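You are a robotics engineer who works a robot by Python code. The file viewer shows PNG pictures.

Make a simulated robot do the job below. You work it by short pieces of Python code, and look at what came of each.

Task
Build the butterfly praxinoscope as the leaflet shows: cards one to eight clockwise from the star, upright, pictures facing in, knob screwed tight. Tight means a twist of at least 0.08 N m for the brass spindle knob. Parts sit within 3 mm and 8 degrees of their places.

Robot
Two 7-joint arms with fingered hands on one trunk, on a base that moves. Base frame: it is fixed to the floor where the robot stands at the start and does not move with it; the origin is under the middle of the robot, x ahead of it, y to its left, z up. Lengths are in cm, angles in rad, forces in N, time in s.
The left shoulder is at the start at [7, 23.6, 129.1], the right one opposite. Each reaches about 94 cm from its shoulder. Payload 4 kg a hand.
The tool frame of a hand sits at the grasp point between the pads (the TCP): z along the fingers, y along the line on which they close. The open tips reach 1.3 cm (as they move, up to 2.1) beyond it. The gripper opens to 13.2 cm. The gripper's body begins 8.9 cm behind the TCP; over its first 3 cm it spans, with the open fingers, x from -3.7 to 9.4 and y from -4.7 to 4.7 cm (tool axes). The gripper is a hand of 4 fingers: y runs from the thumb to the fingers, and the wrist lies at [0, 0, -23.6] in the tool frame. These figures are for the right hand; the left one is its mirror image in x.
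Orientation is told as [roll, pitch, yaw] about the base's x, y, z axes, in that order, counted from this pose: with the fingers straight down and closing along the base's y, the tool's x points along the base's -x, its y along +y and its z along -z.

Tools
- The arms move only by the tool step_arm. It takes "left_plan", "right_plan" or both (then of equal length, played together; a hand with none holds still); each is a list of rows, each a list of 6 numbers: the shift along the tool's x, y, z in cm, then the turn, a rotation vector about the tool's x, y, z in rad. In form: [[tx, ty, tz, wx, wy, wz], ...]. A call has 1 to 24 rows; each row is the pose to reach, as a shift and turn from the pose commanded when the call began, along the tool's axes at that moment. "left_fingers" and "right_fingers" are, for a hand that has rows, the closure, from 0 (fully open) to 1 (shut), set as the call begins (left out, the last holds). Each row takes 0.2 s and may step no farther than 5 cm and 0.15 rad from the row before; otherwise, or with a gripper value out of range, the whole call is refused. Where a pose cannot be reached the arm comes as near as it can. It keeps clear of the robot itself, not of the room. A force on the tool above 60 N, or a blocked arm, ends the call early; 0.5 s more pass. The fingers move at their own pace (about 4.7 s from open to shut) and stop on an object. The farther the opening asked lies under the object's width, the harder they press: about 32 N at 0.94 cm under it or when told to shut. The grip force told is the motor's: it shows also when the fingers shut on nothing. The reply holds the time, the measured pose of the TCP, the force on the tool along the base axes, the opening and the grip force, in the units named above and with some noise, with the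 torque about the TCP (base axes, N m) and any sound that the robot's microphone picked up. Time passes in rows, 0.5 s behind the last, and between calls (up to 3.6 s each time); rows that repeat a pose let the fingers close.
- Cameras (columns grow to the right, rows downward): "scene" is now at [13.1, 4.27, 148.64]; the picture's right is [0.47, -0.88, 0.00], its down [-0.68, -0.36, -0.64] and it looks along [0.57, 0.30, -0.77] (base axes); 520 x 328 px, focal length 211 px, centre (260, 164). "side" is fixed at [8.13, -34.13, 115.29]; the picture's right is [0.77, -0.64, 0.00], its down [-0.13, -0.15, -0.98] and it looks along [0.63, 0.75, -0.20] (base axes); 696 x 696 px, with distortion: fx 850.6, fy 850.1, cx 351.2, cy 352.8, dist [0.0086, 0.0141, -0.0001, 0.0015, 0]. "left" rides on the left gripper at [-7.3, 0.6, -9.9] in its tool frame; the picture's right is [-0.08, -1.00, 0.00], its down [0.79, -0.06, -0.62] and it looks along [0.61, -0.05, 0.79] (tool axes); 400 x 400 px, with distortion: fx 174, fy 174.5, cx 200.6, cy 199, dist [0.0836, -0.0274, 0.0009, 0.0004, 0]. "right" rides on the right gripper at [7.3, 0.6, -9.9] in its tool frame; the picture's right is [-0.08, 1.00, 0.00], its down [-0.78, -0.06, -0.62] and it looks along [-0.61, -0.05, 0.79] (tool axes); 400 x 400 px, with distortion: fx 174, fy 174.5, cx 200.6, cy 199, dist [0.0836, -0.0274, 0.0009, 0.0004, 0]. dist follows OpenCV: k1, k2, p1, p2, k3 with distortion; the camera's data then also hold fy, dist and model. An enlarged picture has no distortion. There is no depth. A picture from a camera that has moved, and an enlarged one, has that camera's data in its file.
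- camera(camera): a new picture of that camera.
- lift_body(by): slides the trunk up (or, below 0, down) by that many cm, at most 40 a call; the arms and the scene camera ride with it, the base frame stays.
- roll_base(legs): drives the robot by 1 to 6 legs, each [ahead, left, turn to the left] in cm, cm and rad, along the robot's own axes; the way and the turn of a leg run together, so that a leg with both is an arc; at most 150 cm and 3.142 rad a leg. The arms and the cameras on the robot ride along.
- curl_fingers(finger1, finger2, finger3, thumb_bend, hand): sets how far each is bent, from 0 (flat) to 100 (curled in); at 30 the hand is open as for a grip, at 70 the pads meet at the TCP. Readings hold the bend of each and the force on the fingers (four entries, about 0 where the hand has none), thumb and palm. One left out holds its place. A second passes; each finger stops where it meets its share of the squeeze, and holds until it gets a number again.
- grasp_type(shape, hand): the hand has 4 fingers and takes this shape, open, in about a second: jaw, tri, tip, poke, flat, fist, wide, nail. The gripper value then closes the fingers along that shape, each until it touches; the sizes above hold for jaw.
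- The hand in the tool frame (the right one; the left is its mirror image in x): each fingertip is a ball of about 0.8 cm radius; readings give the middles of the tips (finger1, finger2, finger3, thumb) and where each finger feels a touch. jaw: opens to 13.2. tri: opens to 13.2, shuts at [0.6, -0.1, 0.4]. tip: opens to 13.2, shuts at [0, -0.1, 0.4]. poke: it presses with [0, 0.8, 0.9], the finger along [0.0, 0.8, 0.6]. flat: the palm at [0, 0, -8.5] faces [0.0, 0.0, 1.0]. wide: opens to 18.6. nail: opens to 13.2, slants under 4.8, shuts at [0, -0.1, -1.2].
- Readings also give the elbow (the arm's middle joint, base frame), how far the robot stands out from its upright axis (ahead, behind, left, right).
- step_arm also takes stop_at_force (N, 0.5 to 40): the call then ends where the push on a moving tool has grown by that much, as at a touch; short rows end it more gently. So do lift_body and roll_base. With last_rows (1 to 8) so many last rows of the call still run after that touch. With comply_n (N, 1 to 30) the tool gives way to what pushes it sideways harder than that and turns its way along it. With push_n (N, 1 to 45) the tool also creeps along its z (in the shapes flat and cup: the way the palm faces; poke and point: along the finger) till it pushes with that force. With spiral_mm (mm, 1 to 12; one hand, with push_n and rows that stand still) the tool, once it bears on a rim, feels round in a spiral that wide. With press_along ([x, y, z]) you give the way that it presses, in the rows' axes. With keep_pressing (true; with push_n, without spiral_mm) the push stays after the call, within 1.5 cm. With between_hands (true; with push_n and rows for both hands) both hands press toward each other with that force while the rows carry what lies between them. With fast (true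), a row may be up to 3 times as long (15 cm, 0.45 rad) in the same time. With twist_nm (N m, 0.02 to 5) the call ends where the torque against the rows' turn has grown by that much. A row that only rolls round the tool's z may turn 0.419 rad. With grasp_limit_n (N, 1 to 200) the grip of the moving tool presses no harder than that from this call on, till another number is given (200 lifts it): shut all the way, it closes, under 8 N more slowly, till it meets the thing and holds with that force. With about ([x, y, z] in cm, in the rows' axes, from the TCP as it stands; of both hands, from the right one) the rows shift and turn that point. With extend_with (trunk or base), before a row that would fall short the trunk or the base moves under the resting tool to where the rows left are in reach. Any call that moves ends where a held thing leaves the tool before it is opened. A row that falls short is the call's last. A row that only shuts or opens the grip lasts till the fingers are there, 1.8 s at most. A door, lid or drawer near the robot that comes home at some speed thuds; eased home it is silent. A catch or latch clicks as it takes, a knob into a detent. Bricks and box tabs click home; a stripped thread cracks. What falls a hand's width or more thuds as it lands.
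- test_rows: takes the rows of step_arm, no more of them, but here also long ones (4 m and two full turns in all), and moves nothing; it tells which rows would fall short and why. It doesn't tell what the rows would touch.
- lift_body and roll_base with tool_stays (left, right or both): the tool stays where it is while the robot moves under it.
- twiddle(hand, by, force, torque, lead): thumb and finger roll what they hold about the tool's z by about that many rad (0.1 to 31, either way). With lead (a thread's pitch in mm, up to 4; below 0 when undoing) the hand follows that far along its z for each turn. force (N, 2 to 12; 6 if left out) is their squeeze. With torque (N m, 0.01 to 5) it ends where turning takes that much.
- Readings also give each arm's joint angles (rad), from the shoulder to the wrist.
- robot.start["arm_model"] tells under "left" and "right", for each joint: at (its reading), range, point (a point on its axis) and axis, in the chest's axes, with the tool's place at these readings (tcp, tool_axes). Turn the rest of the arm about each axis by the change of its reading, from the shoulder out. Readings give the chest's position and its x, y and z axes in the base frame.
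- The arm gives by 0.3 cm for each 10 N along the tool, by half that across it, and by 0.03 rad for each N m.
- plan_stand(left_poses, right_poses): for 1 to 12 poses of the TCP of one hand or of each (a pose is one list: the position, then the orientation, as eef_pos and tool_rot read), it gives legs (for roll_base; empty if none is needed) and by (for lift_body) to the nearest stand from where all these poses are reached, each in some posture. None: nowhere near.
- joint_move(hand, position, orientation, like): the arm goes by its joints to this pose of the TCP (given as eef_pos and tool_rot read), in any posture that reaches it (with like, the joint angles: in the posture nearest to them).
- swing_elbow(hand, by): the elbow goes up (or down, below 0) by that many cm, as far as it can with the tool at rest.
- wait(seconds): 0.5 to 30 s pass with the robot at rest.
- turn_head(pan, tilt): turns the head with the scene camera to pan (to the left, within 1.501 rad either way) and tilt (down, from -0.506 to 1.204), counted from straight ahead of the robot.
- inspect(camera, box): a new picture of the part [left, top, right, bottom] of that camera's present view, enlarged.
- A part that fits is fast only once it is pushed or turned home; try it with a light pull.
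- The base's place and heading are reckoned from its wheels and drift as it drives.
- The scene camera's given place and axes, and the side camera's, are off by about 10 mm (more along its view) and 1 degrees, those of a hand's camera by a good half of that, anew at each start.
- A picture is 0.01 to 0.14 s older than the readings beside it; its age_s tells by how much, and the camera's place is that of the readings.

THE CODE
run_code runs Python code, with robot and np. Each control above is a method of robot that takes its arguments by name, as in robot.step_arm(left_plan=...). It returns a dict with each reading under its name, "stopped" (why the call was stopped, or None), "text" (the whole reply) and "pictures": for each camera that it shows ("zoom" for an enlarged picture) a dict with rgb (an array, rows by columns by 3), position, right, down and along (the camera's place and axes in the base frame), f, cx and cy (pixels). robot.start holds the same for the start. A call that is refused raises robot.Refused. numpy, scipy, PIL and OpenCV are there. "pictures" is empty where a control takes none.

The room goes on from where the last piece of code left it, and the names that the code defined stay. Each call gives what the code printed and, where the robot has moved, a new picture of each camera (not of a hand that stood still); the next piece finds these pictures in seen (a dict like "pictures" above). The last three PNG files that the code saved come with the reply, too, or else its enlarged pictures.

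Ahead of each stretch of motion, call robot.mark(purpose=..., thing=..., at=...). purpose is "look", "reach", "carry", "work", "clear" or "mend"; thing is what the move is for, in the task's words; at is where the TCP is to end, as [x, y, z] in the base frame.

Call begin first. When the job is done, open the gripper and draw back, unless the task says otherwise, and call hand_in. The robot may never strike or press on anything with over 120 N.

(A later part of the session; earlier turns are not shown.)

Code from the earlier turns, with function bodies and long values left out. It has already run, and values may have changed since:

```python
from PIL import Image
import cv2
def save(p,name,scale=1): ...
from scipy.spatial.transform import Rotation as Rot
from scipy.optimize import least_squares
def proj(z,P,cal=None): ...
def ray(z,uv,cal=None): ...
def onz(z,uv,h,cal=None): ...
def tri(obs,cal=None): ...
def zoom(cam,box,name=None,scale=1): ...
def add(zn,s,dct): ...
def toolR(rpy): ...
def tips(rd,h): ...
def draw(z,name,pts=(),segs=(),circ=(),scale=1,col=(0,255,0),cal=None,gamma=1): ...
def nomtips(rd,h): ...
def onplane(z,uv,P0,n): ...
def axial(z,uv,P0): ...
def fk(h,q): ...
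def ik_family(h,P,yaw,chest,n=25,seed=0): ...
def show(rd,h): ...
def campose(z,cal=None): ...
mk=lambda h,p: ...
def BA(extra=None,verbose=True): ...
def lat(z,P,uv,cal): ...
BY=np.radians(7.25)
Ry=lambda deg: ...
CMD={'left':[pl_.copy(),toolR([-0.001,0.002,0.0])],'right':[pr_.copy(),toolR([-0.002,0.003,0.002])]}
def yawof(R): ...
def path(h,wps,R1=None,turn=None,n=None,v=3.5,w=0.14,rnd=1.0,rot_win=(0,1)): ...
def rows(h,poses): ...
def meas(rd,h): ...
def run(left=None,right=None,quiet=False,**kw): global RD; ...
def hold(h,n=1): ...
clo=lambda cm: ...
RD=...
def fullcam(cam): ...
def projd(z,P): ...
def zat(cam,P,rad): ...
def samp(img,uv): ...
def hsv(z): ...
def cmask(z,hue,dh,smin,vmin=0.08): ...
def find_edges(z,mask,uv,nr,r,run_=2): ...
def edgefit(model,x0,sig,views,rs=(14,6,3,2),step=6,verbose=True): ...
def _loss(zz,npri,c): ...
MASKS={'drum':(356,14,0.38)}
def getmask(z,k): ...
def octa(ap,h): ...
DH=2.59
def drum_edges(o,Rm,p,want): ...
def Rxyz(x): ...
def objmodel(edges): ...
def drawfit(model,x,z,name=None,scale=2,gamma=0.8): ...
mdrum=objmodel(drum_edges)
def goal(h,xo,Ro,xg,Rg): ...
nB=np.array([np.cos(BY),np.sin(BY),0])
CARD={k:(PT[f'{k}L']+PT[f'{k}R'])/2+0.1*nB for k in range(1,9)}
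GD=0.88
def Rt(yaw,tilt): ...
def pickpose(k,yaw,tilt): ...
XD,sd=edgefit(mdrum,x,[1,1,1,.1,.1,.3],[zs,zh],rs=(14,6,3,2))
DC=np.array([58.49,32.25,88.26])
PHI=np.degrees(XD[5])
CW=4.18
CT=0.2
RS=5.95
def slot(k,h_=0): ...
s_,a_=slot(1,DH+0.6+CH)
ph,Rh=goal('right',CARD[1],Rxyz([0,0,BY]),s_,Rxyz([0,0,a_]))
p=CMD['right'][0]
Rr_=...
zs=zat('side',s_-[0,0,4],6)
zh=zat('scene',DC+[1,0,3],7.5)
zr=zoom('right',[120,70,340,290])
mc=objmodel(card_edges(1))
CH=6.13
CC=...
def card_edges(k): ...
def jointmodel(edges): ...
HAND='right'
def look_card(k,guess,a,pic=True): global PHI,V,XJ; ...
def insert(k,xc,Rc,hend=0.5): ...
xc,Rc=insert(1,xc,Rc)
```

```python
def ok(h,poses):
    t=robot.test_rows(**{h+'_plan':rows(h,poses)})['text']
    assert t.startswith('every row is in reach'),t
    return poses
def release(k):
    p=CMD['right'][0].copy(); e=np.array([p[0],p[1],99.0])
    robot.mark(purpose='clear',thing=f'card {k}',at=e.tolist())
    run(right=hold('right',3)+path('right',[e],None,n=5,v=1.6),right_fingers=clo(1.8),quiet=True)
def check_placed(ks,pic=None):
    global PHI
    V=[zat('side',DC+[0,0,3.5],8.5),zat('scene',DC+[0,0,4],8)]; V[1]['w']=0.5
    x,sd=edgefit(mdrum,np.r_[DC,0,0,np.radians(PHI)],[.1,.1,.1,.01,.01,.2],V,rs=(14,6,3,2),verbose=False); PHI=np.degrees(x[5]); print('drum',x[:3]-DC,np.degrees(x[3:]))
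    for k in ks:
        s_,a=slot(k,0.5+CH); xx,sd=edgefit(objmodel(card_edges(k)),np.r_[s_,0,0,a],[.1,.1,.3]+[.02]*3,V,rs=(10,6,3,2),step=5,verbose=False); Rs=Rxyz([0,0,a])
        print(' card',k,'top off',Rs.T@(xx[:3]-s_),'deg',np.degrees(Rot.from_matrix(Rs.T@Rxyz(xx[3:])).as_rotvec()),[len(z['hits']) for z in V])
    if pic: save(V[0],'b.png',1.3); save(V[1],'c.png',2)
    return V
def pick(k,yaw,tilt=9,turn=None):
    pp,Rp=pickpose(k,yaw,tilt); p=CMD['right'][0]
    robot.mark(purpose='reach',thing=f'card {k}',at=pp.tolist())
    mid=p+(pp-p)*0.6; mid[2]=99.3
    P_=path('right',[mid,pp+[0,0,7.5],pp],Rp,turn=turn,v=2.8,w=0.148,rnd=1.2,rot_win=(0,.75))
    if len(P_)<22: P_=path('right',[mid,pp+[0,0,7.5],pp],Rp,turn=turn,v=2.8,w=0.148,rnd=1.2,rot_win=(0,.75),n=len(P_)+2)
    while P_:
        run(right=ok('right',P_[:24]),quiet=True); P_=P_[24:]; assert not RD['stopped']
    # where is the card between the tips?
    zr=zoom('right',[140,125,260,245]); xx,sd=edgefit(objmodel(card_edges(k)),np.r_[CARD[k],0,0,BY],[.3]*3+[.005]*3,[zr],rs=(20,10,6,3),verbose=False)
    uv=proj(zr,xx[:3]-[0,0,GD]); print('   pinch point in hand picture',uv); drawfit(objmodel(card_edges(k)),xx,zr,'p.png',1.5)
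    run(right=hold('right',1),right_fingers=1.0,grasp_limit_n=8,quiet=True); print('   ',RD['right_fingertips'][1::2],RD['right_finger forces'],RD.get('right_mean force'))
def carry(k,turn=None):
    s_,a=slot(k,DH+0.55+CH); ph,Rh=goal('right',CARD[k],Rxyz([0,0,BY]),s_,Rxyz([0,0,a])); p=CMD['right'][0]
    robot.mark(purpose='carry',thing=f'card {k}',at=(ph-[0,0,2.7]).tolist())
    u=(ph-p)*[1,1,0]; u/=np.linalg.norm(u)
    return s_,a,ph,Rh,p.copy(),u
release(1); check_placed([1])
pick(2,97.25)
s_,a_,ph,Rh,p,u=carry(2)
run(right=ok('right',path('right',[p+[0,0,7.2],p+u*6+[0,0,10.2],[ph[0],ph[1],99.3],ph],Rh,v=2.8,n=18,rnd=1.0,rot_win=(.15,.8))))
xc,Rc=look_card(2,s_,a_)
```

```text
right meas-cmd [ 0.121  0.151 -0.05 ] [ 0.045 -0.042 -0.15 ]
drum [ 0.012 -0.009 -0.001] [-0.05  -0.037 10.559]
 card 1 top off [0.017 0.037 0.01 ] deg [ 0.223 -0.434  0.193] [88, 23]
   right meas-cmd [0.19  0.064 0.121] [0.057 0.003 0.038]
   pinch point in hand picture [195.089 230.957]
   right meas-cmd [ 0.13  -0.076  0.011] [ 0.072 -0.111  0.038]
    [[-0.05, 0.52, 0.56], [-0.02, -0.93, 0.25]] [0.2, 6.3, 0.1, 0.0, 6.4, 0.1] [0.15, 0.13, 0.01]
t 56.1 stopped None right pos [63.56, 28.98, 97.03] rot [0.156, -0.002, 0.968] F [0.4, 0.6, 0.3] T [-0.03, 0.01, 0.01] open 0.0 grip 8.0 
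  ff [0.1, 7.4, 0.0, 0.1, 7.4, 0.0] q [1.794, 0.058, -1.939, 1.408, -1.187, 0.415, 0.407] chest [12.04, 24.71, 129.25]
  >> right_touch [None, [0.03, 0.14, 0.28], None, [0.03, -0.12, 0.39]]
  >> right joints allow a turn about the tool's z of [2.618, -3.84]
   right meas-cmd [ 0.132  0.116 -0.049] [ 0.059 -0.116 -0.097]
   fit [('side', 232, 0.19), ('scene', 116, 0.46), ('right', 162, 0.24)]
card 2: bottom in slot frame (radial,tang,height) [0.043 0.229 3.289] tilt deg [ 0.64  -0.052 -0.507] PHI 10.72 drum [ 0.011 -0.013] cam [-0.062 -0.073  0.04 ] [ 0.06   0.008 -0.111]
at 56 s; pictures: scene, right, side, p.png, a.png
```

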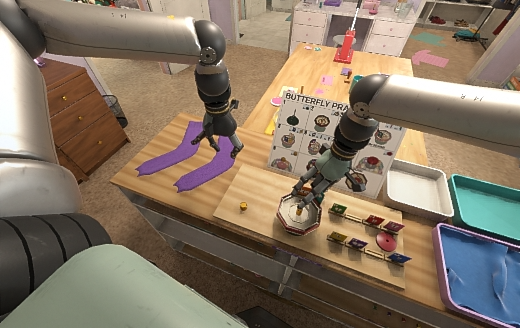

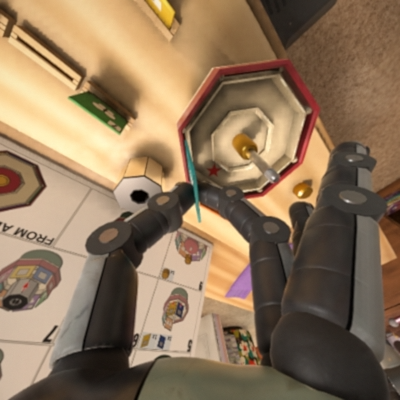

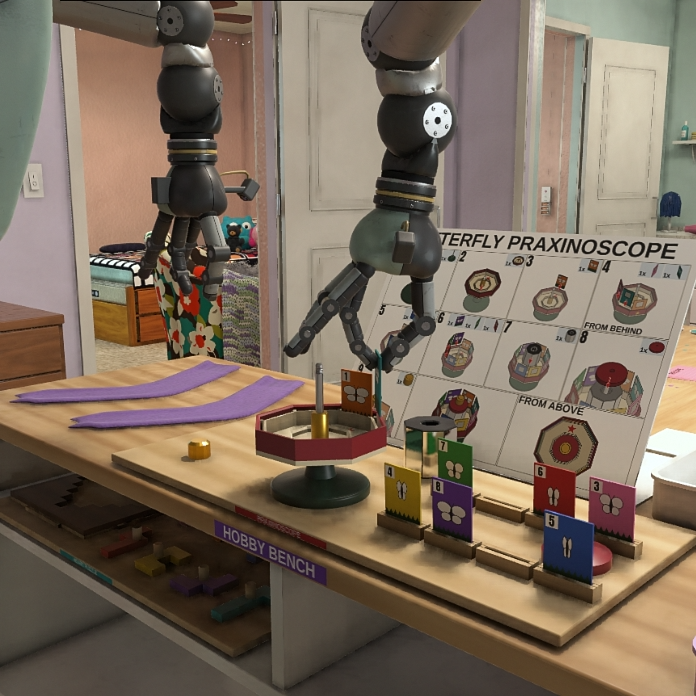

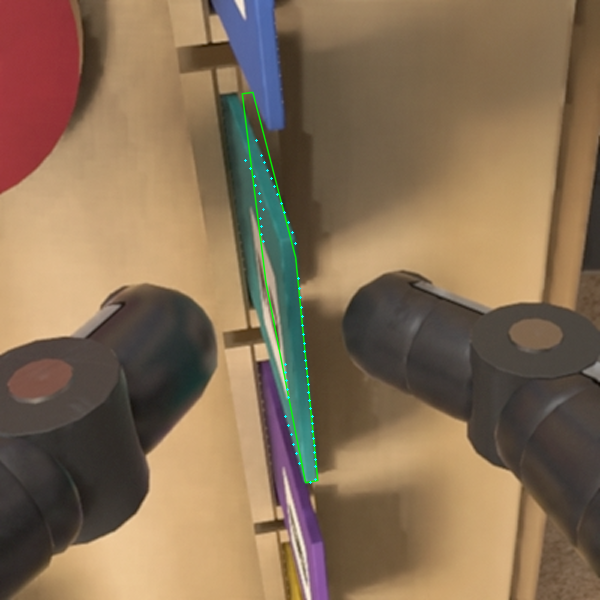

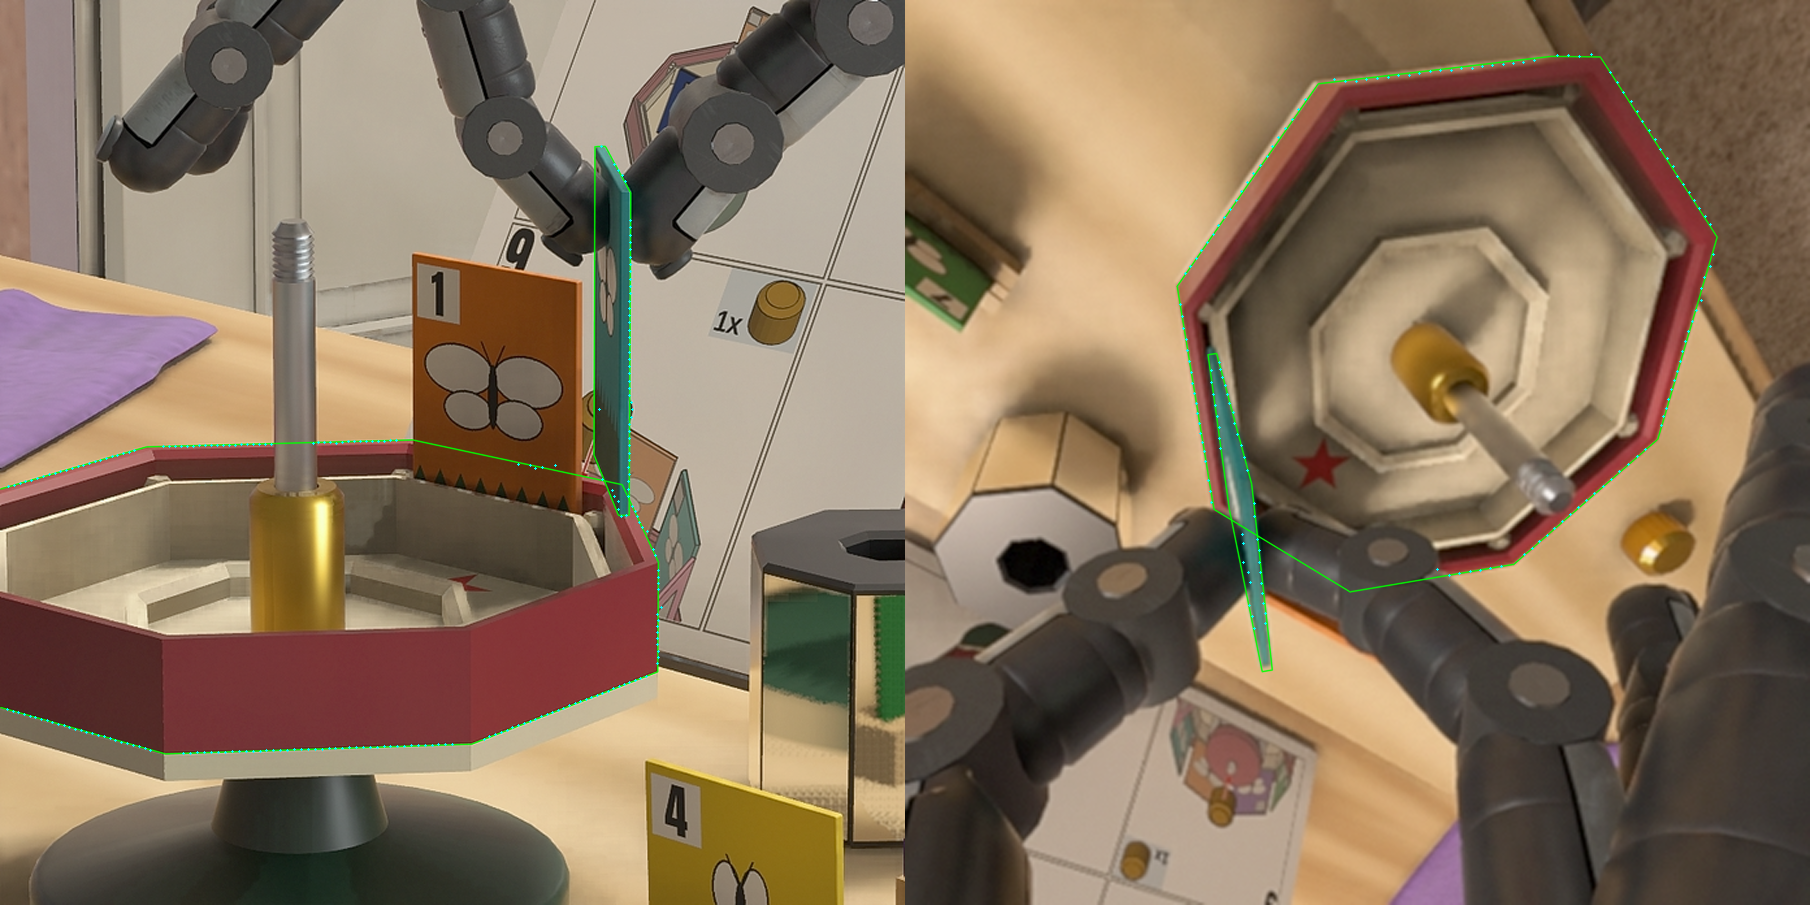

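```python
def edgefit(model,x0,sig,views,rs=(14,6,3,2),step=6,verbose=True):
    x=np.array(x0,float); x0=x.copy(); sig=np.array(sig,float)
    def pj(z,p,R,P):
        q=(P-p)@R; return np.stack([z['f']*q[...,0]/q[...,2]+z['cx'],z['f']*q[...,1]/q[...,2]+z['cy']],-1)
    for r in rs:
        M=[]
        for z in views:
            p,R,E,vis=model(x,z,True); rec=[]
            for i,mk in vis:
                A,B,C=E[i]
                if min((A-p)@R[:,2],(B-p)@R[:,2])<1: continue
                a,b,c=pj(z,p,R,np.array([A,B,C])); Ln=np.linalg.norm(b-a)
                if Ln<2.5: continue
                n_=np.array([b[1]-a[1],a[0]-b[0]])/Ln
                if (c-a)@n_>0: n_=-n_
                short=np.linalg.norm(A-B)<0.3
                ns=int(np.clip(Ln/step,3,40)); s=(np.arange(ns)+.5)/ns*0.9+0.05; uv=pj(z,p,R,A+s[:,None]*(B-A))
                o=find_edges(z,getmask(z,mk),uv,np.tile(n_,(ns,1)),max(r,5) if short else r,1.5)
                w=np.sqrt(3/max(ns,3))
                for s_,u_,o_ in zip(s,uv,o):
                    if np.isfinite(o_): rec.append((i,s_,*(u_+o_*n_),*n_,w))
            M.append(np.array(rec).reshape(-1,7))
        def parts(x):
            out=[]
            for z,m in zip(views,M):
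                p,R,E,_=model(x,z,False); ii=m[:,0].astype(int)
                out.append(((pj(z,p,R,E[ii,0]+m[:,1:2]*(E[ii,1]-E[ii,0]))-m[:,2:4])*m[:,4:6]).sum(1))
            return out
        W=np.concatenate([m[:,6]*z.get('w',1) for m,z in zip(M,views)]); c=max(0.8,r/4)
        def res(x):
            e=np.concatenate(parts(x)); return np.r_[W*np.sign(e)*np.sqrt(c*c*np.log1p((e/c)**2)),(x-x0)/sig]
        s=least_squares(res,x,x_scale=sig); x=s.x
    for z,m in zip(views,M): z['hits']=m[:,2:4]; z['M']=m
    sd=np.sqrt(np.diag(np.linalg.inv(s.jac.T@s.jac)))
    if verbose: print('   fit',[(z['cam'],len(q),int((z['M'][:,0]<12).sum()),round(float(np.median(np.abs(q))),2) if len(q) else None) for z,q in zip(views,parts(x))],'sd',sd[:3])
    return x,sd
CC.update({2:(172,25,0.2),5:(226,22,0.28),8:(277,24,0.25),3:(332,16,0.25),7:(105,32,0.3)})
def look_card(k,guess,a,pic=True):
    global PHI,V,XJ
    V=[zat('side',(guess-[0,0,3]+DC+[0,0,2])/2,8.5),zat('scene',(guess-[0,0,3]+DC+[0,0,2])/2,8),zoom('right',[105,45,345,285] if (CMD['right'][1][:,1]@((DC-guess)*[1,1,0]))>0 else [45,45,285,285]),zoom('right',[145,135,245,235])]
    V[1]['w']=0.6; V[3]['nodrum']=True; V[3]['w']=0.6
    m=jointmodel(card_edges(k))
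    XJ,sd=edgefit(m,np.r_[guess,0,0,a,np.zeros(6),np.radians(PHI),0,0],[.15]*3+[.012,.012,.02]+[.15]*3+[.004]*3+[.1,.02,.02],V,rs=(12,8,5,3,2),step=5)
    PHI=np.degrees(XJ[12]); s_,a=slot(k); Rs=Rxyz([0,0,a]); Rc=Rxyz(XJ[3:6]); bot=XJ[:3]-CH*Rc[:,2]
    print(f'card {k}: bottom in slot frame (radial,tang,height)',Rs.T@(bot-s_-[XJ[13],XJ[14],0]),'tilt deg',np.degrees(Rot.from_matrix(Rs.T@Rc).as_rotvec()),'PHI %.2f'%PHI,'drum',XJ[13:],'cam',XJ[6:9],np.degrees(XJ[9:12]))
    if pic:
        i1=drawfit(m,XJ,V[0],None,800/696)[:800,:800]; i2=drawfit(m,XJ,V[2],None,2); i3=drawfit(m,XJ,V[1],None,2); i4=drawfit(m,XJ,V[3],None,1.64)[:656,48:608]
        Image.fromarray(np.vstack([np.hstack([i1,i2]),np.hstack([i3,i4])])).save('a.png')
    return XJ[:3].copy(),Rc
xc,Rc=look_card(2,s_,a_)
```

```text
fit [('side', 246, 67, 0.23), ('scene', 122, 30, 0.41), ('right', 175, 49, 0.2), ('right', 113, 113, 0.19)] sd [0.032 0.038 0.015]
card 2: bottom in slot frame (radial,tang,height) [0.049 0.097 3.299] tilt deg [ 0.382 -0.167 -0.522] PHI 10.85 drum [ 0.009 -0.004] cam [-0.035 -0.021  0.053] [-0.021  0.017  0.026]
at 56 s; pictures: a.png
```

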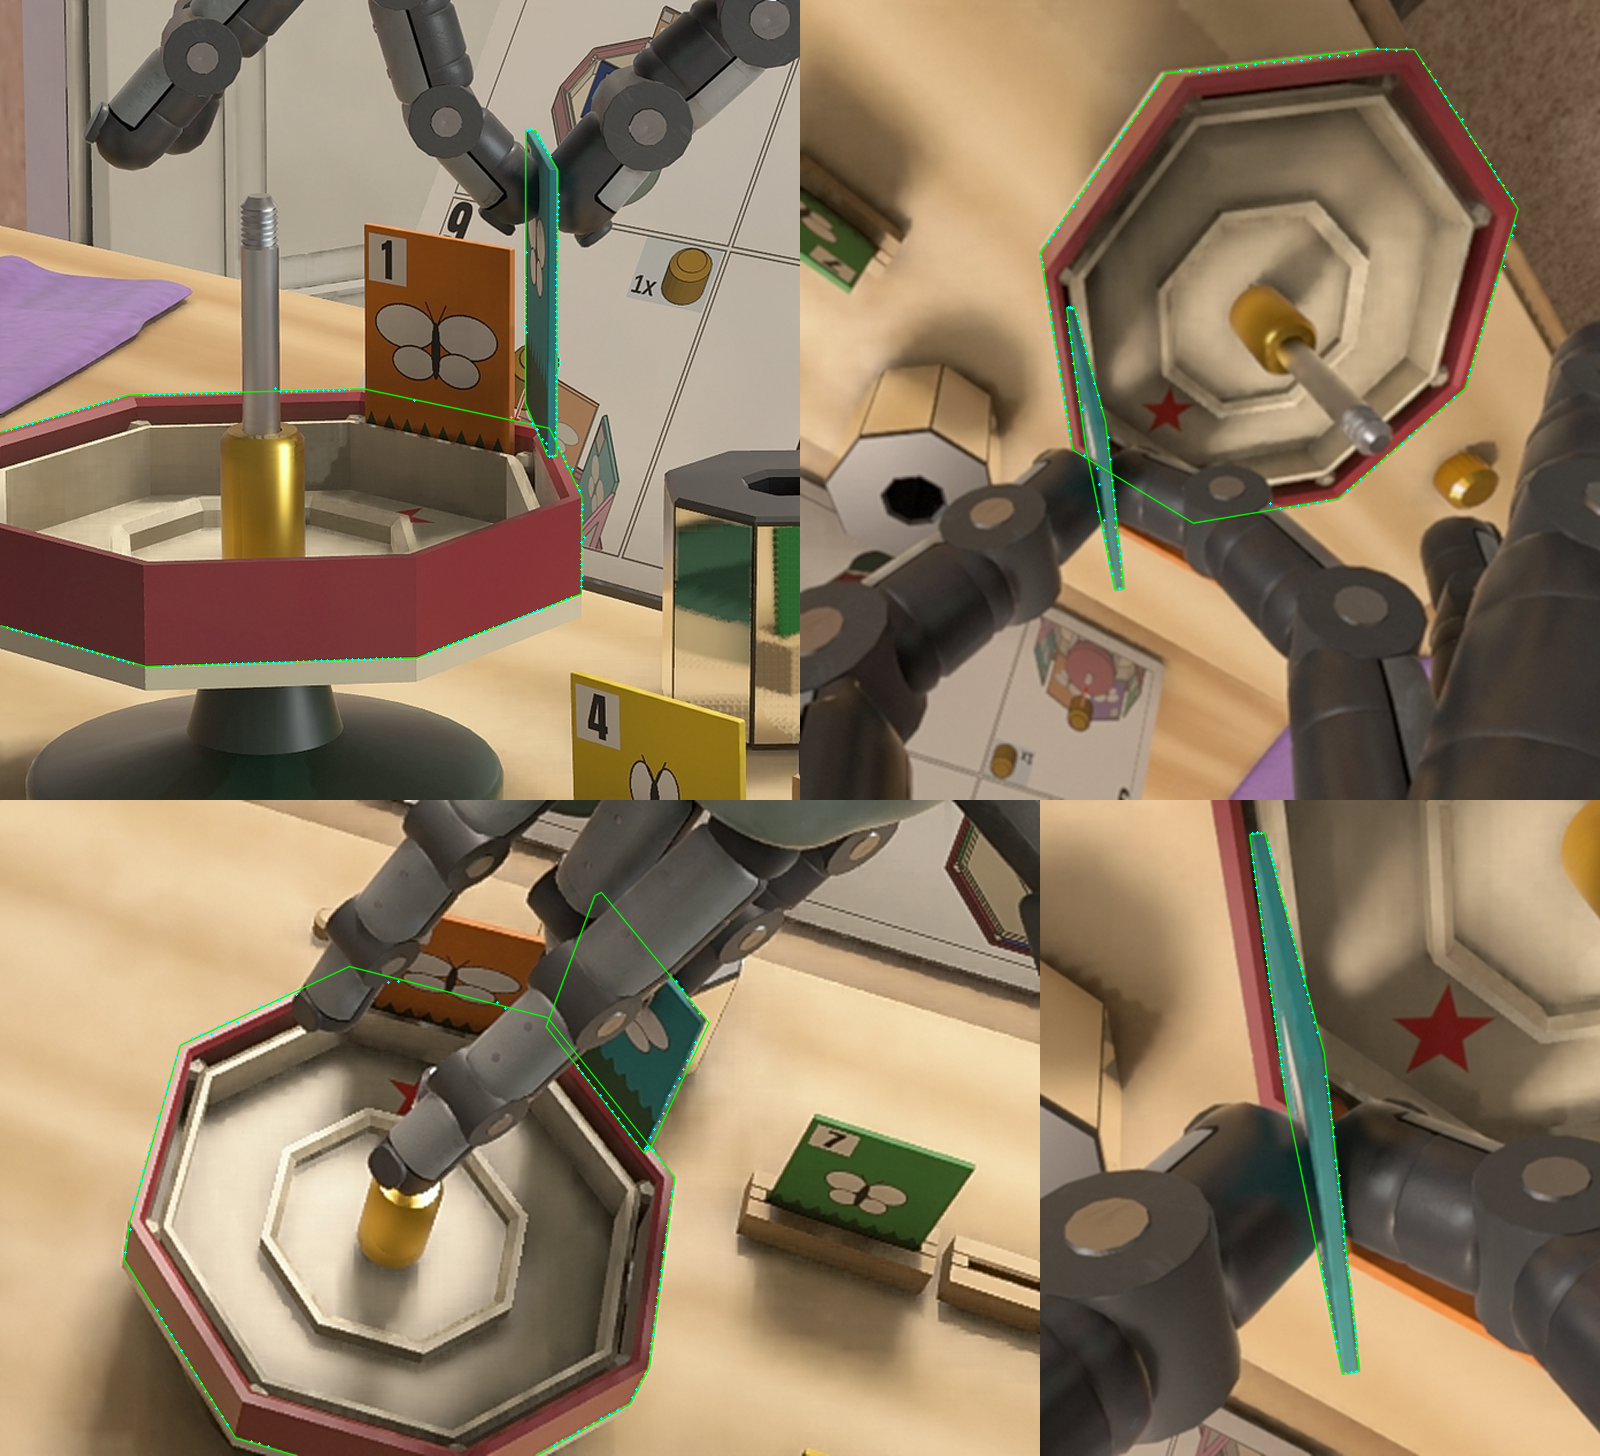

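```python
def seated(k,xc,Rc):
    s_,a=slot(k,0.5+CH); d=xc-s_; ang=np.degrees(Rot.from_matrix(Rxyz([0,0,a]).T@Rc).magnitude())
    assert np.linalg.norm(d[:2])<0.25 and abs(d[2])<0.3 and ang<3, (d,ang)
def carry(k,turn=None,via=None,ztop=101.3):
    s_,a=slot(k,DH+0.45+CH); ph,Rh=goal('right',CARD[k],Rxyz([0,0,BY]),s_,Rxyz([0,0,a])); p=CMD['right'][0].copy()
    robot.mark(purpose='carry',thing=f'card {k}',at=(ph-[0,0,2.6]).tolist())
    u=(ph-p)*[1,1,0]; u/=np.linalg.norm(u)
    far=np.linalg.norm((p-DC)[:2])>17
    w1=[p[0],p[1],96.5 if far else 99]; w2=np.r_[(p+u*(6 if far else 1.5))[:2],ztop]
    P_=path('right',[w1,w2,[ph[0],ph[1],ztop+.2],ph],Rh,turn=turn,v=2.6,w=0.147,rnd=0.7,rot_win=(.15,.85))
    if len(P_)<22: P_=path('right',[w1,w2,[ph[0],ph[1],ztop+.2],ph],Rh,turn=turn,v=2.6,w=0.147,rnd=0.7,rot_win=(.15,.85),n=len(P_)+2)
    print('   rows',len(P_))
    while P_:
        run(right=ok('right',P_[:24]),quiet=True); P_=P_[24:]; assert not RD['stopped']
    print('   ',RD['right_finger forces'],RD['right_joint angles'])
    return look_card(k,s_,a)
xc,Rc=insert(2,xc,Rc); seated(2,xc,Rc)
release(2); check_placed([1,2])
pick(3,97.25)
xc,Rc=carry(3)
```

```text
t 58.7 stopped None right pos [63.44, 28.95, 94.23] rot [0.159, 0.006, 0.978] F [0.5, 0.4, 0.5] T [0.0, -0.02, -0.02] open 0.0 grip 7.8 
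  ff [0.1, 7.4, 0.1, 0.0, 7.7, 0.0] q [1.747, 0.044, -1.965, 1.381, -1.164, 0.391, 0.386] chest [12.03, 24.72, 129.26]
  >> right_touch [None, [-0.05, 0.1, 0.37], None, [-0.02, -0.19, 0.41]]
  >> right joints allow a turn about the tool's z of [2.793, -3.84]
   right meas-cmd [ 0.072  0.118 -0.051] [-0.001 -0.069 -0.046]
   fit [('side', 215, 43, 0.89), ('scene', 127, 16, 0.55), ('right', 179, 43, 0.25), ('right', 93, 93, 0.35)] sd [0.042 0.05  0.028]
card 2: bottom in slot frame (radial,tang,height) [-0.015 -0.027  0.472] tilt deg [0.037 0.04  0.213] PHI 10.59 drum [0.018 0.009] cam [-0.03 -0.05 -0.03] [-0.111 -0.053  0.064]
   right meas-cmd [0.102 0.038 0.17 ] [ 0.062 -0.18  -0.104]
drum [-0.009  0.022 -0.001] [-0.036 -0.012 10.434]
 card 1 top off [-0.024  0.041  0.002] deg [ 0.108 -0.253 -0.064] [88, 25]
 card 2 top off [-0.014  0.021  0.017] deg [ 0.026 -0.215  0.005] [50, 25]
   right meas-cmd [ 0.201 -0.064 -0.021] [-0.071  0.102 -0.134]
   pinch point in hand picture [193.435 227.222]
   right meas-cmd [ 0.211 -0.024  0.009] [-0.071  0.102 -0.134]
    [[-0.03, 0.54, 0.49], [0.01, -0.89, 0.29]] [0.0, 4.9, 0.0, 0.0, 5.0, 0.0] [0.02, 0.06, 0.16]
   rows 18
   right meas-cmd [0.056 0.049 0.041] [0.031 0.122 0.166]
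    [0.0, 6.6, 0.0, 0.0, 6.7, 0.0] [1.728, 0.269, -1.801, 1.756, -1.203, 0.155, 1.318]
   fit [('side', 289, 102, 0.26), ('scene', 122, 11, 0.61), ('right', 142, 17, 0.37), ('right', 57, 57, 0.86)] sd [0.042 0.042 0.021]
card 3: bottom in slot frame (radial,tang,height) [-0.036 -0.025  3.138] tilt deg [-0.239  0.021  2.289] PHI 10.43 drum [0.002 0.012] cam [ 0.009 -0.094  0.045] [-0.073  0.006 -0.052]
at 71 s; pictures: scene, right, side, p.png, a.png
```

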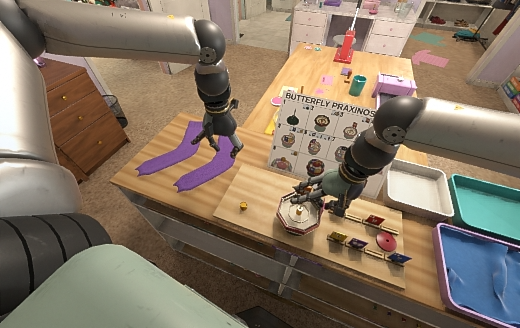

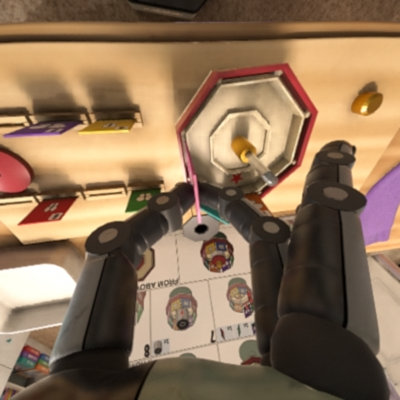

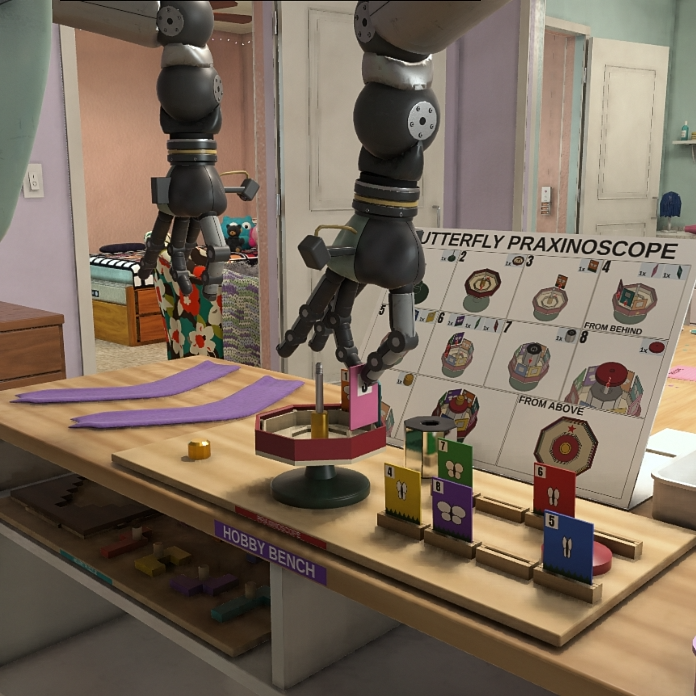

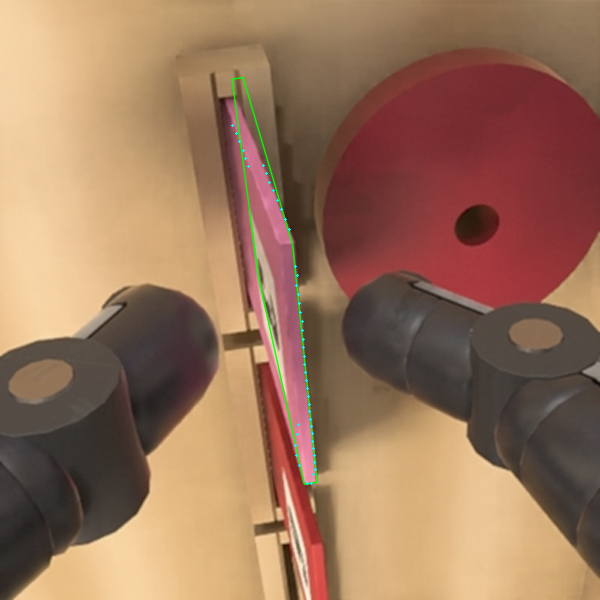

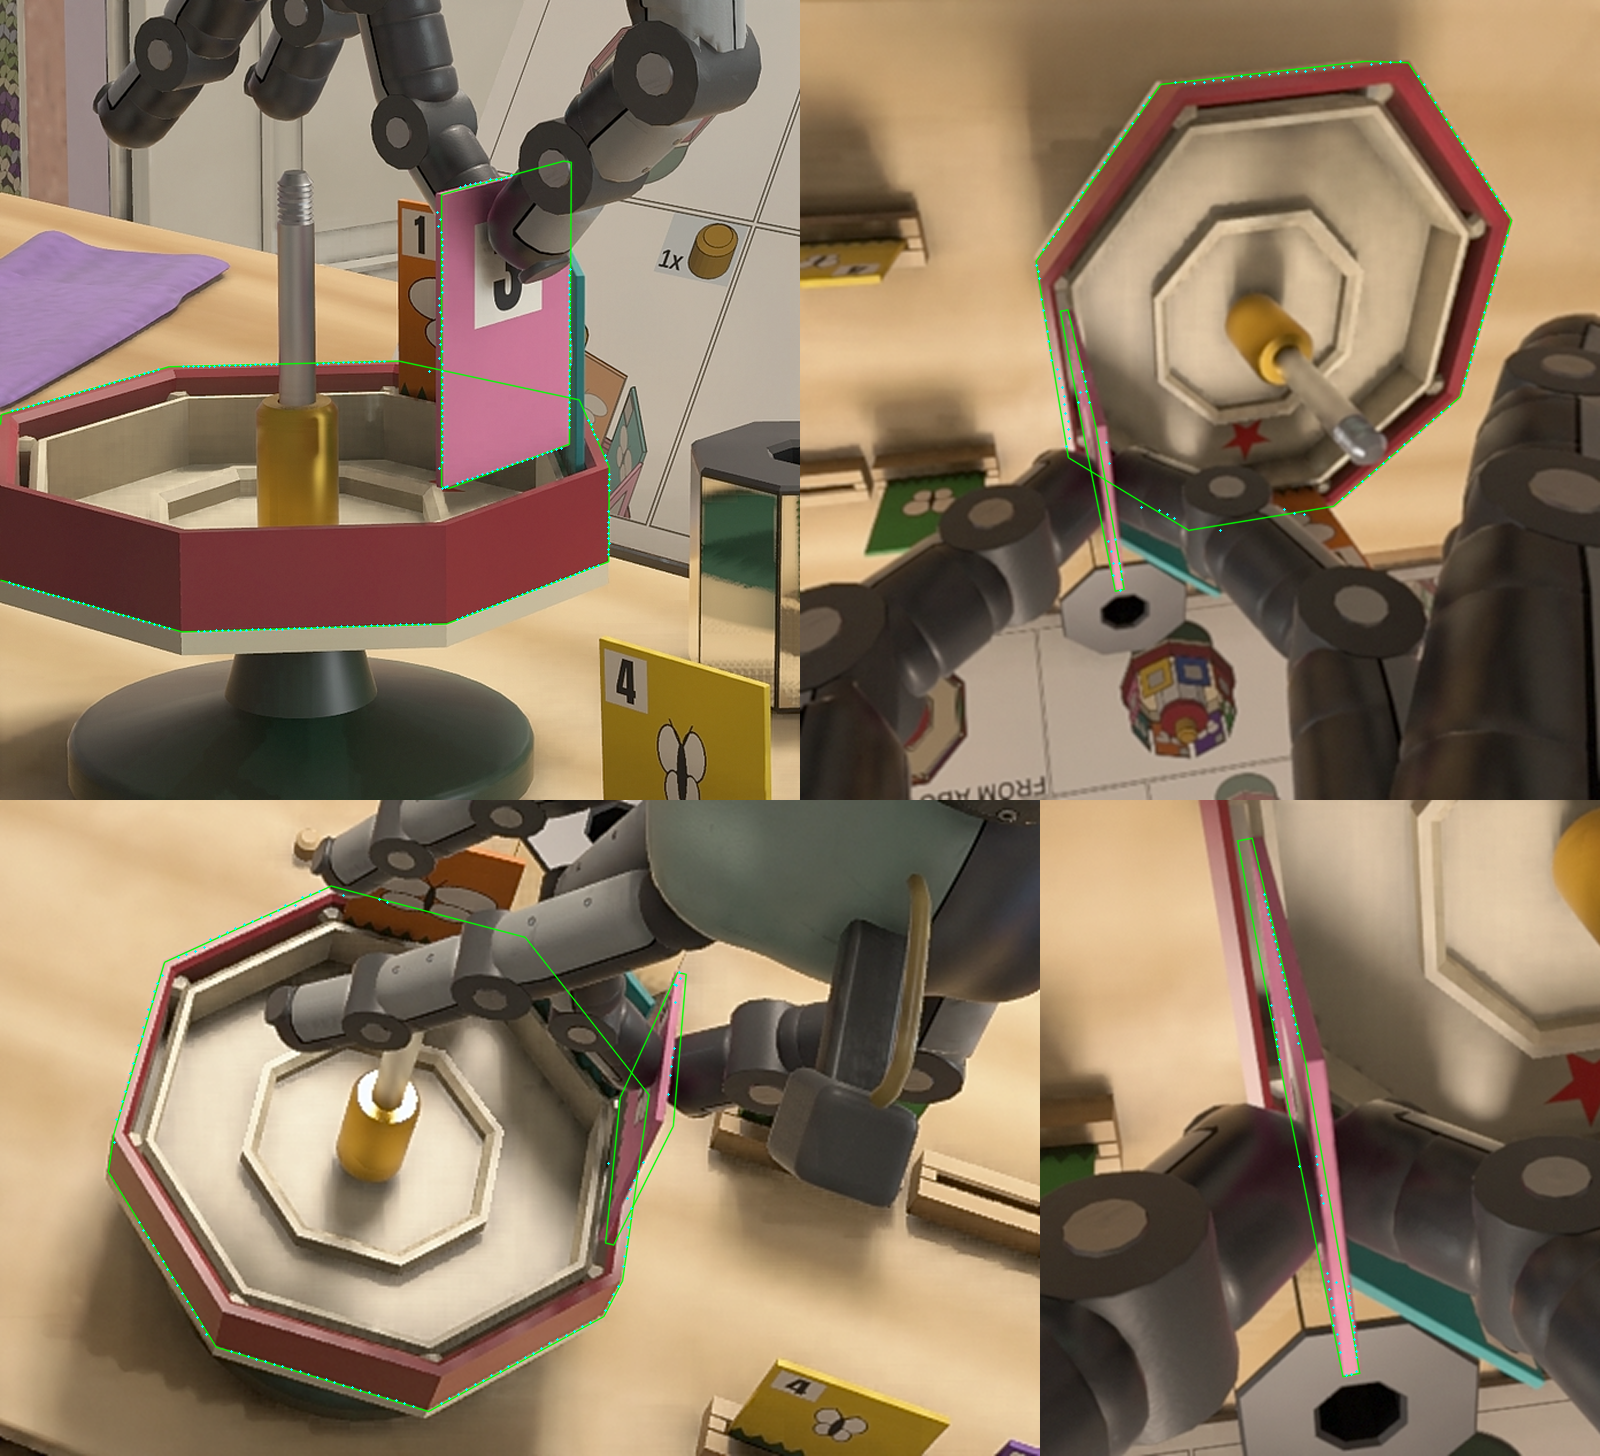

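```python
H_=hsv(V[3]); print([H_[int((y-800)/1.64),int((x-1040+48)/1.64)] for x,y in [(1318,1080),(1350,1360),(1290,980),(1250,860),(1330,900)]])
CC[3]=(345,25,0.2)
s_,a_=slot(3,DH+0.5+CH); xc,Rc=look_card(3,s_,a_)
```

```text
[array([347.363,   0.455,   0.786], dtype=float32), array([347.58 ,   0.41 ,   0.931], dtype=float32), array([351.025,   0.561,   0.407], dtype=float32), array([17.058,  0.315,  0.516], dtype=float32), array([33.889,  0.308,  0.583], dtype=float32)]
   fit [('side', 289, 102, 0.2), ('scene', 147, 36, 0.59), ('right', 164, 43, 0.43), ('right', 102, 102, 0.47)] sd [0.033 0.031 0.016]
card 3: bottom in slot frame (radial,tang,height) [-0.122  0.004  3.102] tilt deg [-0.12  -0.22   0.097] PHI 10.43 drum [0.001 0.014] cam [ 0.012 -0.093  0.01 ] [-0.034 -0.001  0.01 ]
at 71 s; pictures: a.png
```

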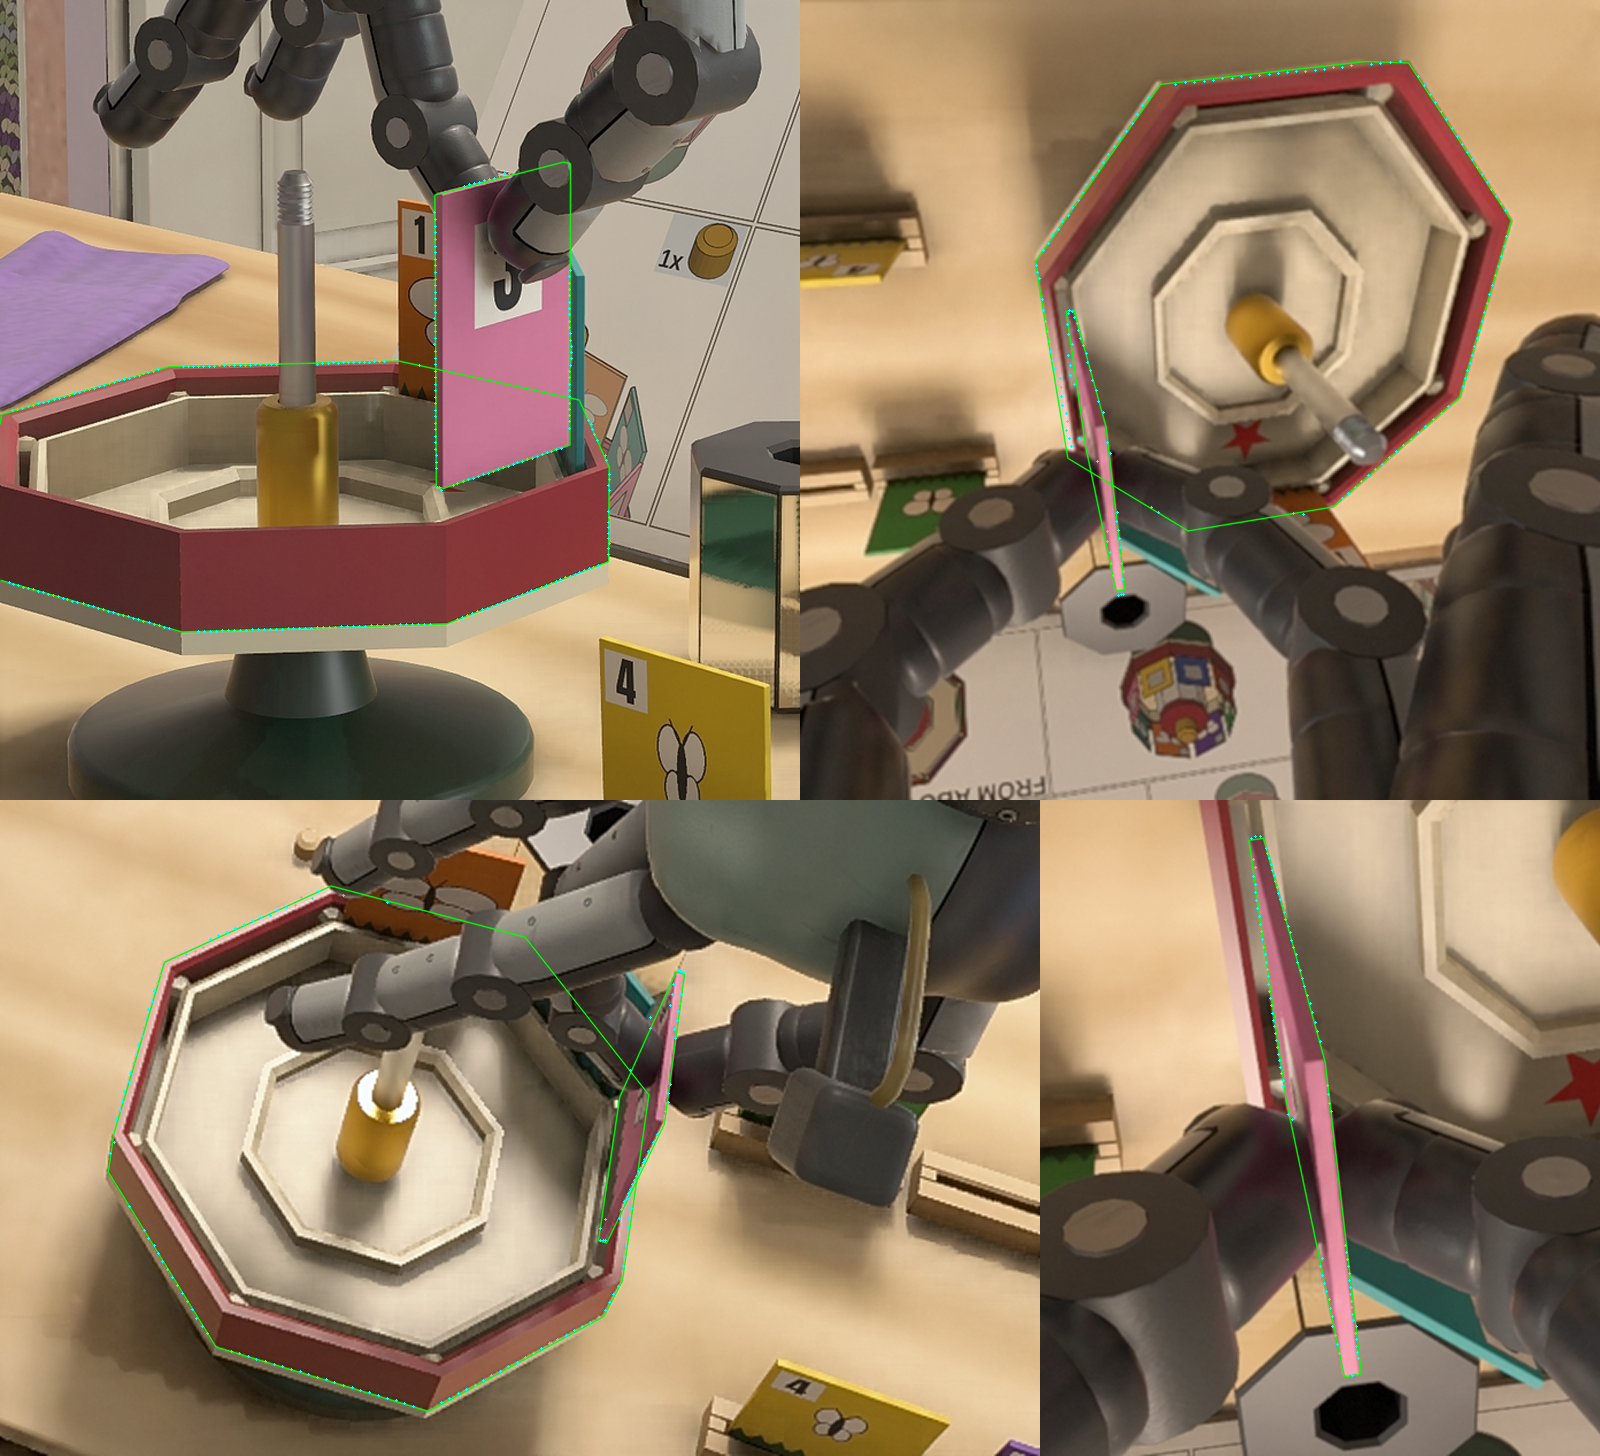

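```python
def fracs(h,wps):
    P=np.array([CMD[h][0]]+[np.array(w,float) for w in wps]); s=np.cumsum(np.linalg.norm(np.diff(P,axis=0),axis=1)); return s/s[-1],s[-1]
def flow(h,wps,R,rot_win,turn=None,v=2.8,rnd=1.0,**kw):
    P_=path(h,wps,R,turn=turn,v=v,w=0.146,rnd=rnd,rot_win=rot_win)
    if len(P_)<24: P_=path(h,wps,R,turn=turn,v=v,w=0.146,rnd=rnd,rot_win=rot_win,n=min(24,len(P_)+2))
    elif len(P_)>24:
        P2=path(h,wps,R,turn=turn,v=4.0,w=0.148,rnd=rnd,rot_win=rot_win)
        if len(P2)<=24: P_=P2
    parts=[P_] if len(P_)<=24 else [P_[:len(P_)-max(6,len(P_)-24)],P_[len(P_)-max(6,len(P_)-24):]]
    print('   rows',[len(q) for q in parts])
    for q in parts:
        run(**{h:ok(h,q)},quiet=True,**kw); assert not RD['stopped']
def pick(k,yaw,tilt=9,turn=None):
    pp,Rp=pickpose(k,yaw,tilt); p=CMD['right'][0]
    robot.mark(purpose='reach',thing=f'card {k}',at=pp.tolist())
    mid=p+(pp-p)*0.6; mid[2]=99.3; w=[mid,pp+[0,0,7.5],pp]; fr,Ln=fracs('right',w)
    flow('right',w,Rp,(0,fr[1]+1/Ln),turn=turn,rnd=1.2)
    zr=zoom('right',[140,125,260,245],'p.png',1.2)
    run(right=hold('right',1),right_fingers=1.0,grasp_limit_n=8,quiet=True); print('   ',RD['right_fingertips'][1::2],RD['right_finger forces'],RD.get('right_mean force'))
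def carry(k,turn=None,ztop=101.3,via=[]):
    s_,a=slot(k,DH+0.45+CH); s_=s_+0.06*np.array([np.cos(a),np.sin(a),0])*np.sign(-CMD['right'][1][:,1]@nB)
    ph,Rh=goal('right',CARD[k],Rxyz([0,0,BY]),s_,Rxyz([0,0,a])); p=CMD['right'][0].copy()
    robot.mark(purpose='carry',thing=f'card {k}',at=(ph-[0,0,2.6]).tolist())
    u=((np.array(via[0]) if via else ph)-p)*[1,1,0]; u/=np.linalg.norm(u); far=np.linalg.norm((p-DC)[:2])>20
    w=[[p[0],p[1],96.5 if far else 99.5],np.r_[(p+u*(6 if far else 1.5))[:2],ztop]]+list(via)+[[ph[0],ph[1],ztop+.3],ph]; fr,Ln=fracs('right',w)
    flow('right',w,Rh,(6.5/Ln,fr[-2]-0.3/Ln),turn=turn,rnd=0.7,v=2.6)
    print('   ',RD['right_finger forces'],RD['right_joint angles'])
    return look_card(k,s_+[0,0,.05],a)
xc,Rc=insert(3,xc,Rc); seated(3,xc,Rc)
release(3); check_placed([1,2,3])
pick(4,97.25)
CC[4]=(45,10,0.62)
xc,Rc=carry(4,turn=-130)
```

```text
t 73.3 stopped None right pos [59.7, 26.3, 94.36] rot [0.16, -0.006, 0.177] F [0.1, -0.6, 1.2] T [0.02, 0.05, 0.01] open 0.0 grip 8.1 
  ff [0.1, 6.8, 0.1, 0.0, 6.8, 0.1] q [1.682, 0.271, -1.827, 1.742, -1.171, 0.101, 1.304] chest [12.1, 24.53, 129.05]
  >> right_touch [None, [0.13, 0.06, 0.37], None, [0.08, -0.15, 0.38]]
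  >> right joints allow a turn about the tool's z of [1.745, -4.538]
   right meas-cmd [ 0.115  0.083 -0.017] [-0.012 -0.23  -0.195]
   fit [('side', 252, 67, 0.76), ('scene', 148, 30, 0.48), ('right', 160, 43, 0.92), ('right', 77, 77, 1.13)] sd [0.044 0.037 0.025]
card 3: bottom in slot frame (radial,tang,height) [0.082 0.04  0.249] tilt deg [ 0.051  0.138 -0.632] PHI 10.98 drum [0.01  0.005] cam [ 0.001 -0.108 -0.211] [-0.036  0.033 -0.058]
   right meas-cmd [0.285 0.023 0.09 ] [-0.012 -0.23  -0.195]
drum [-0.004  0.023 -0.003] [-0.031 -0.001 10.843]
 card 1 top off [-0.03   0.038  0.004] deg [ 0.136 -0.063 -0.171] [65, 8]
 card 2 top off [-0.029  0.006  0.018] deg [ 0.085 -0.196  0.031] [40, 15]
 card 3 top off [-0.01   0.065  0.028] deg [ 0.009 -0.101 -0.027] [82, 35]
   rows [17]
   right meas-cmd [-0.013  0.079  0.023] [ 0.1    0.124 -0.019]
   right meas-cmd [ 0.127 -0.061 -0.077] [ 0.114  0.01  -0.019]
    [[0.03, 0.66, 0.53], [0.02, -0.97, 0.41]] [0.0, 3.1, 0.0, 0.2, 3.2, 0.0] [0.14, 0.12, 0.22]
   rows [24]
   right meas-cmd [ 0.005  0.114 -0.069] [-0.116 -0.06  -0.164]
    [0.0, 7.1, 0.0, 0.1, 7.2, 0.0] [1.792, 0.227, -1.85, 1.977, -1.166, -0.003, 2.342]
   fit [('side', 300, 114, 0.2), ('scene', 137, 46, 0.44), ('right', 164, 49, 0.25), ('right', 96, 96, 0.54)] sd [0.024 0.024 0.017]
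card 4: bottom in slot frame (radial,tang,height) [0.046 0.102 3.131] tilt deg [-0.088  0.12   0.213] PHI 10.77 drum [-0.003  0.015] cam [-0.022 -0.119 -0.104] [-0.11   0.099  0.025]
at 87 s; pictures: scene, right, side, p.png, a.png
```

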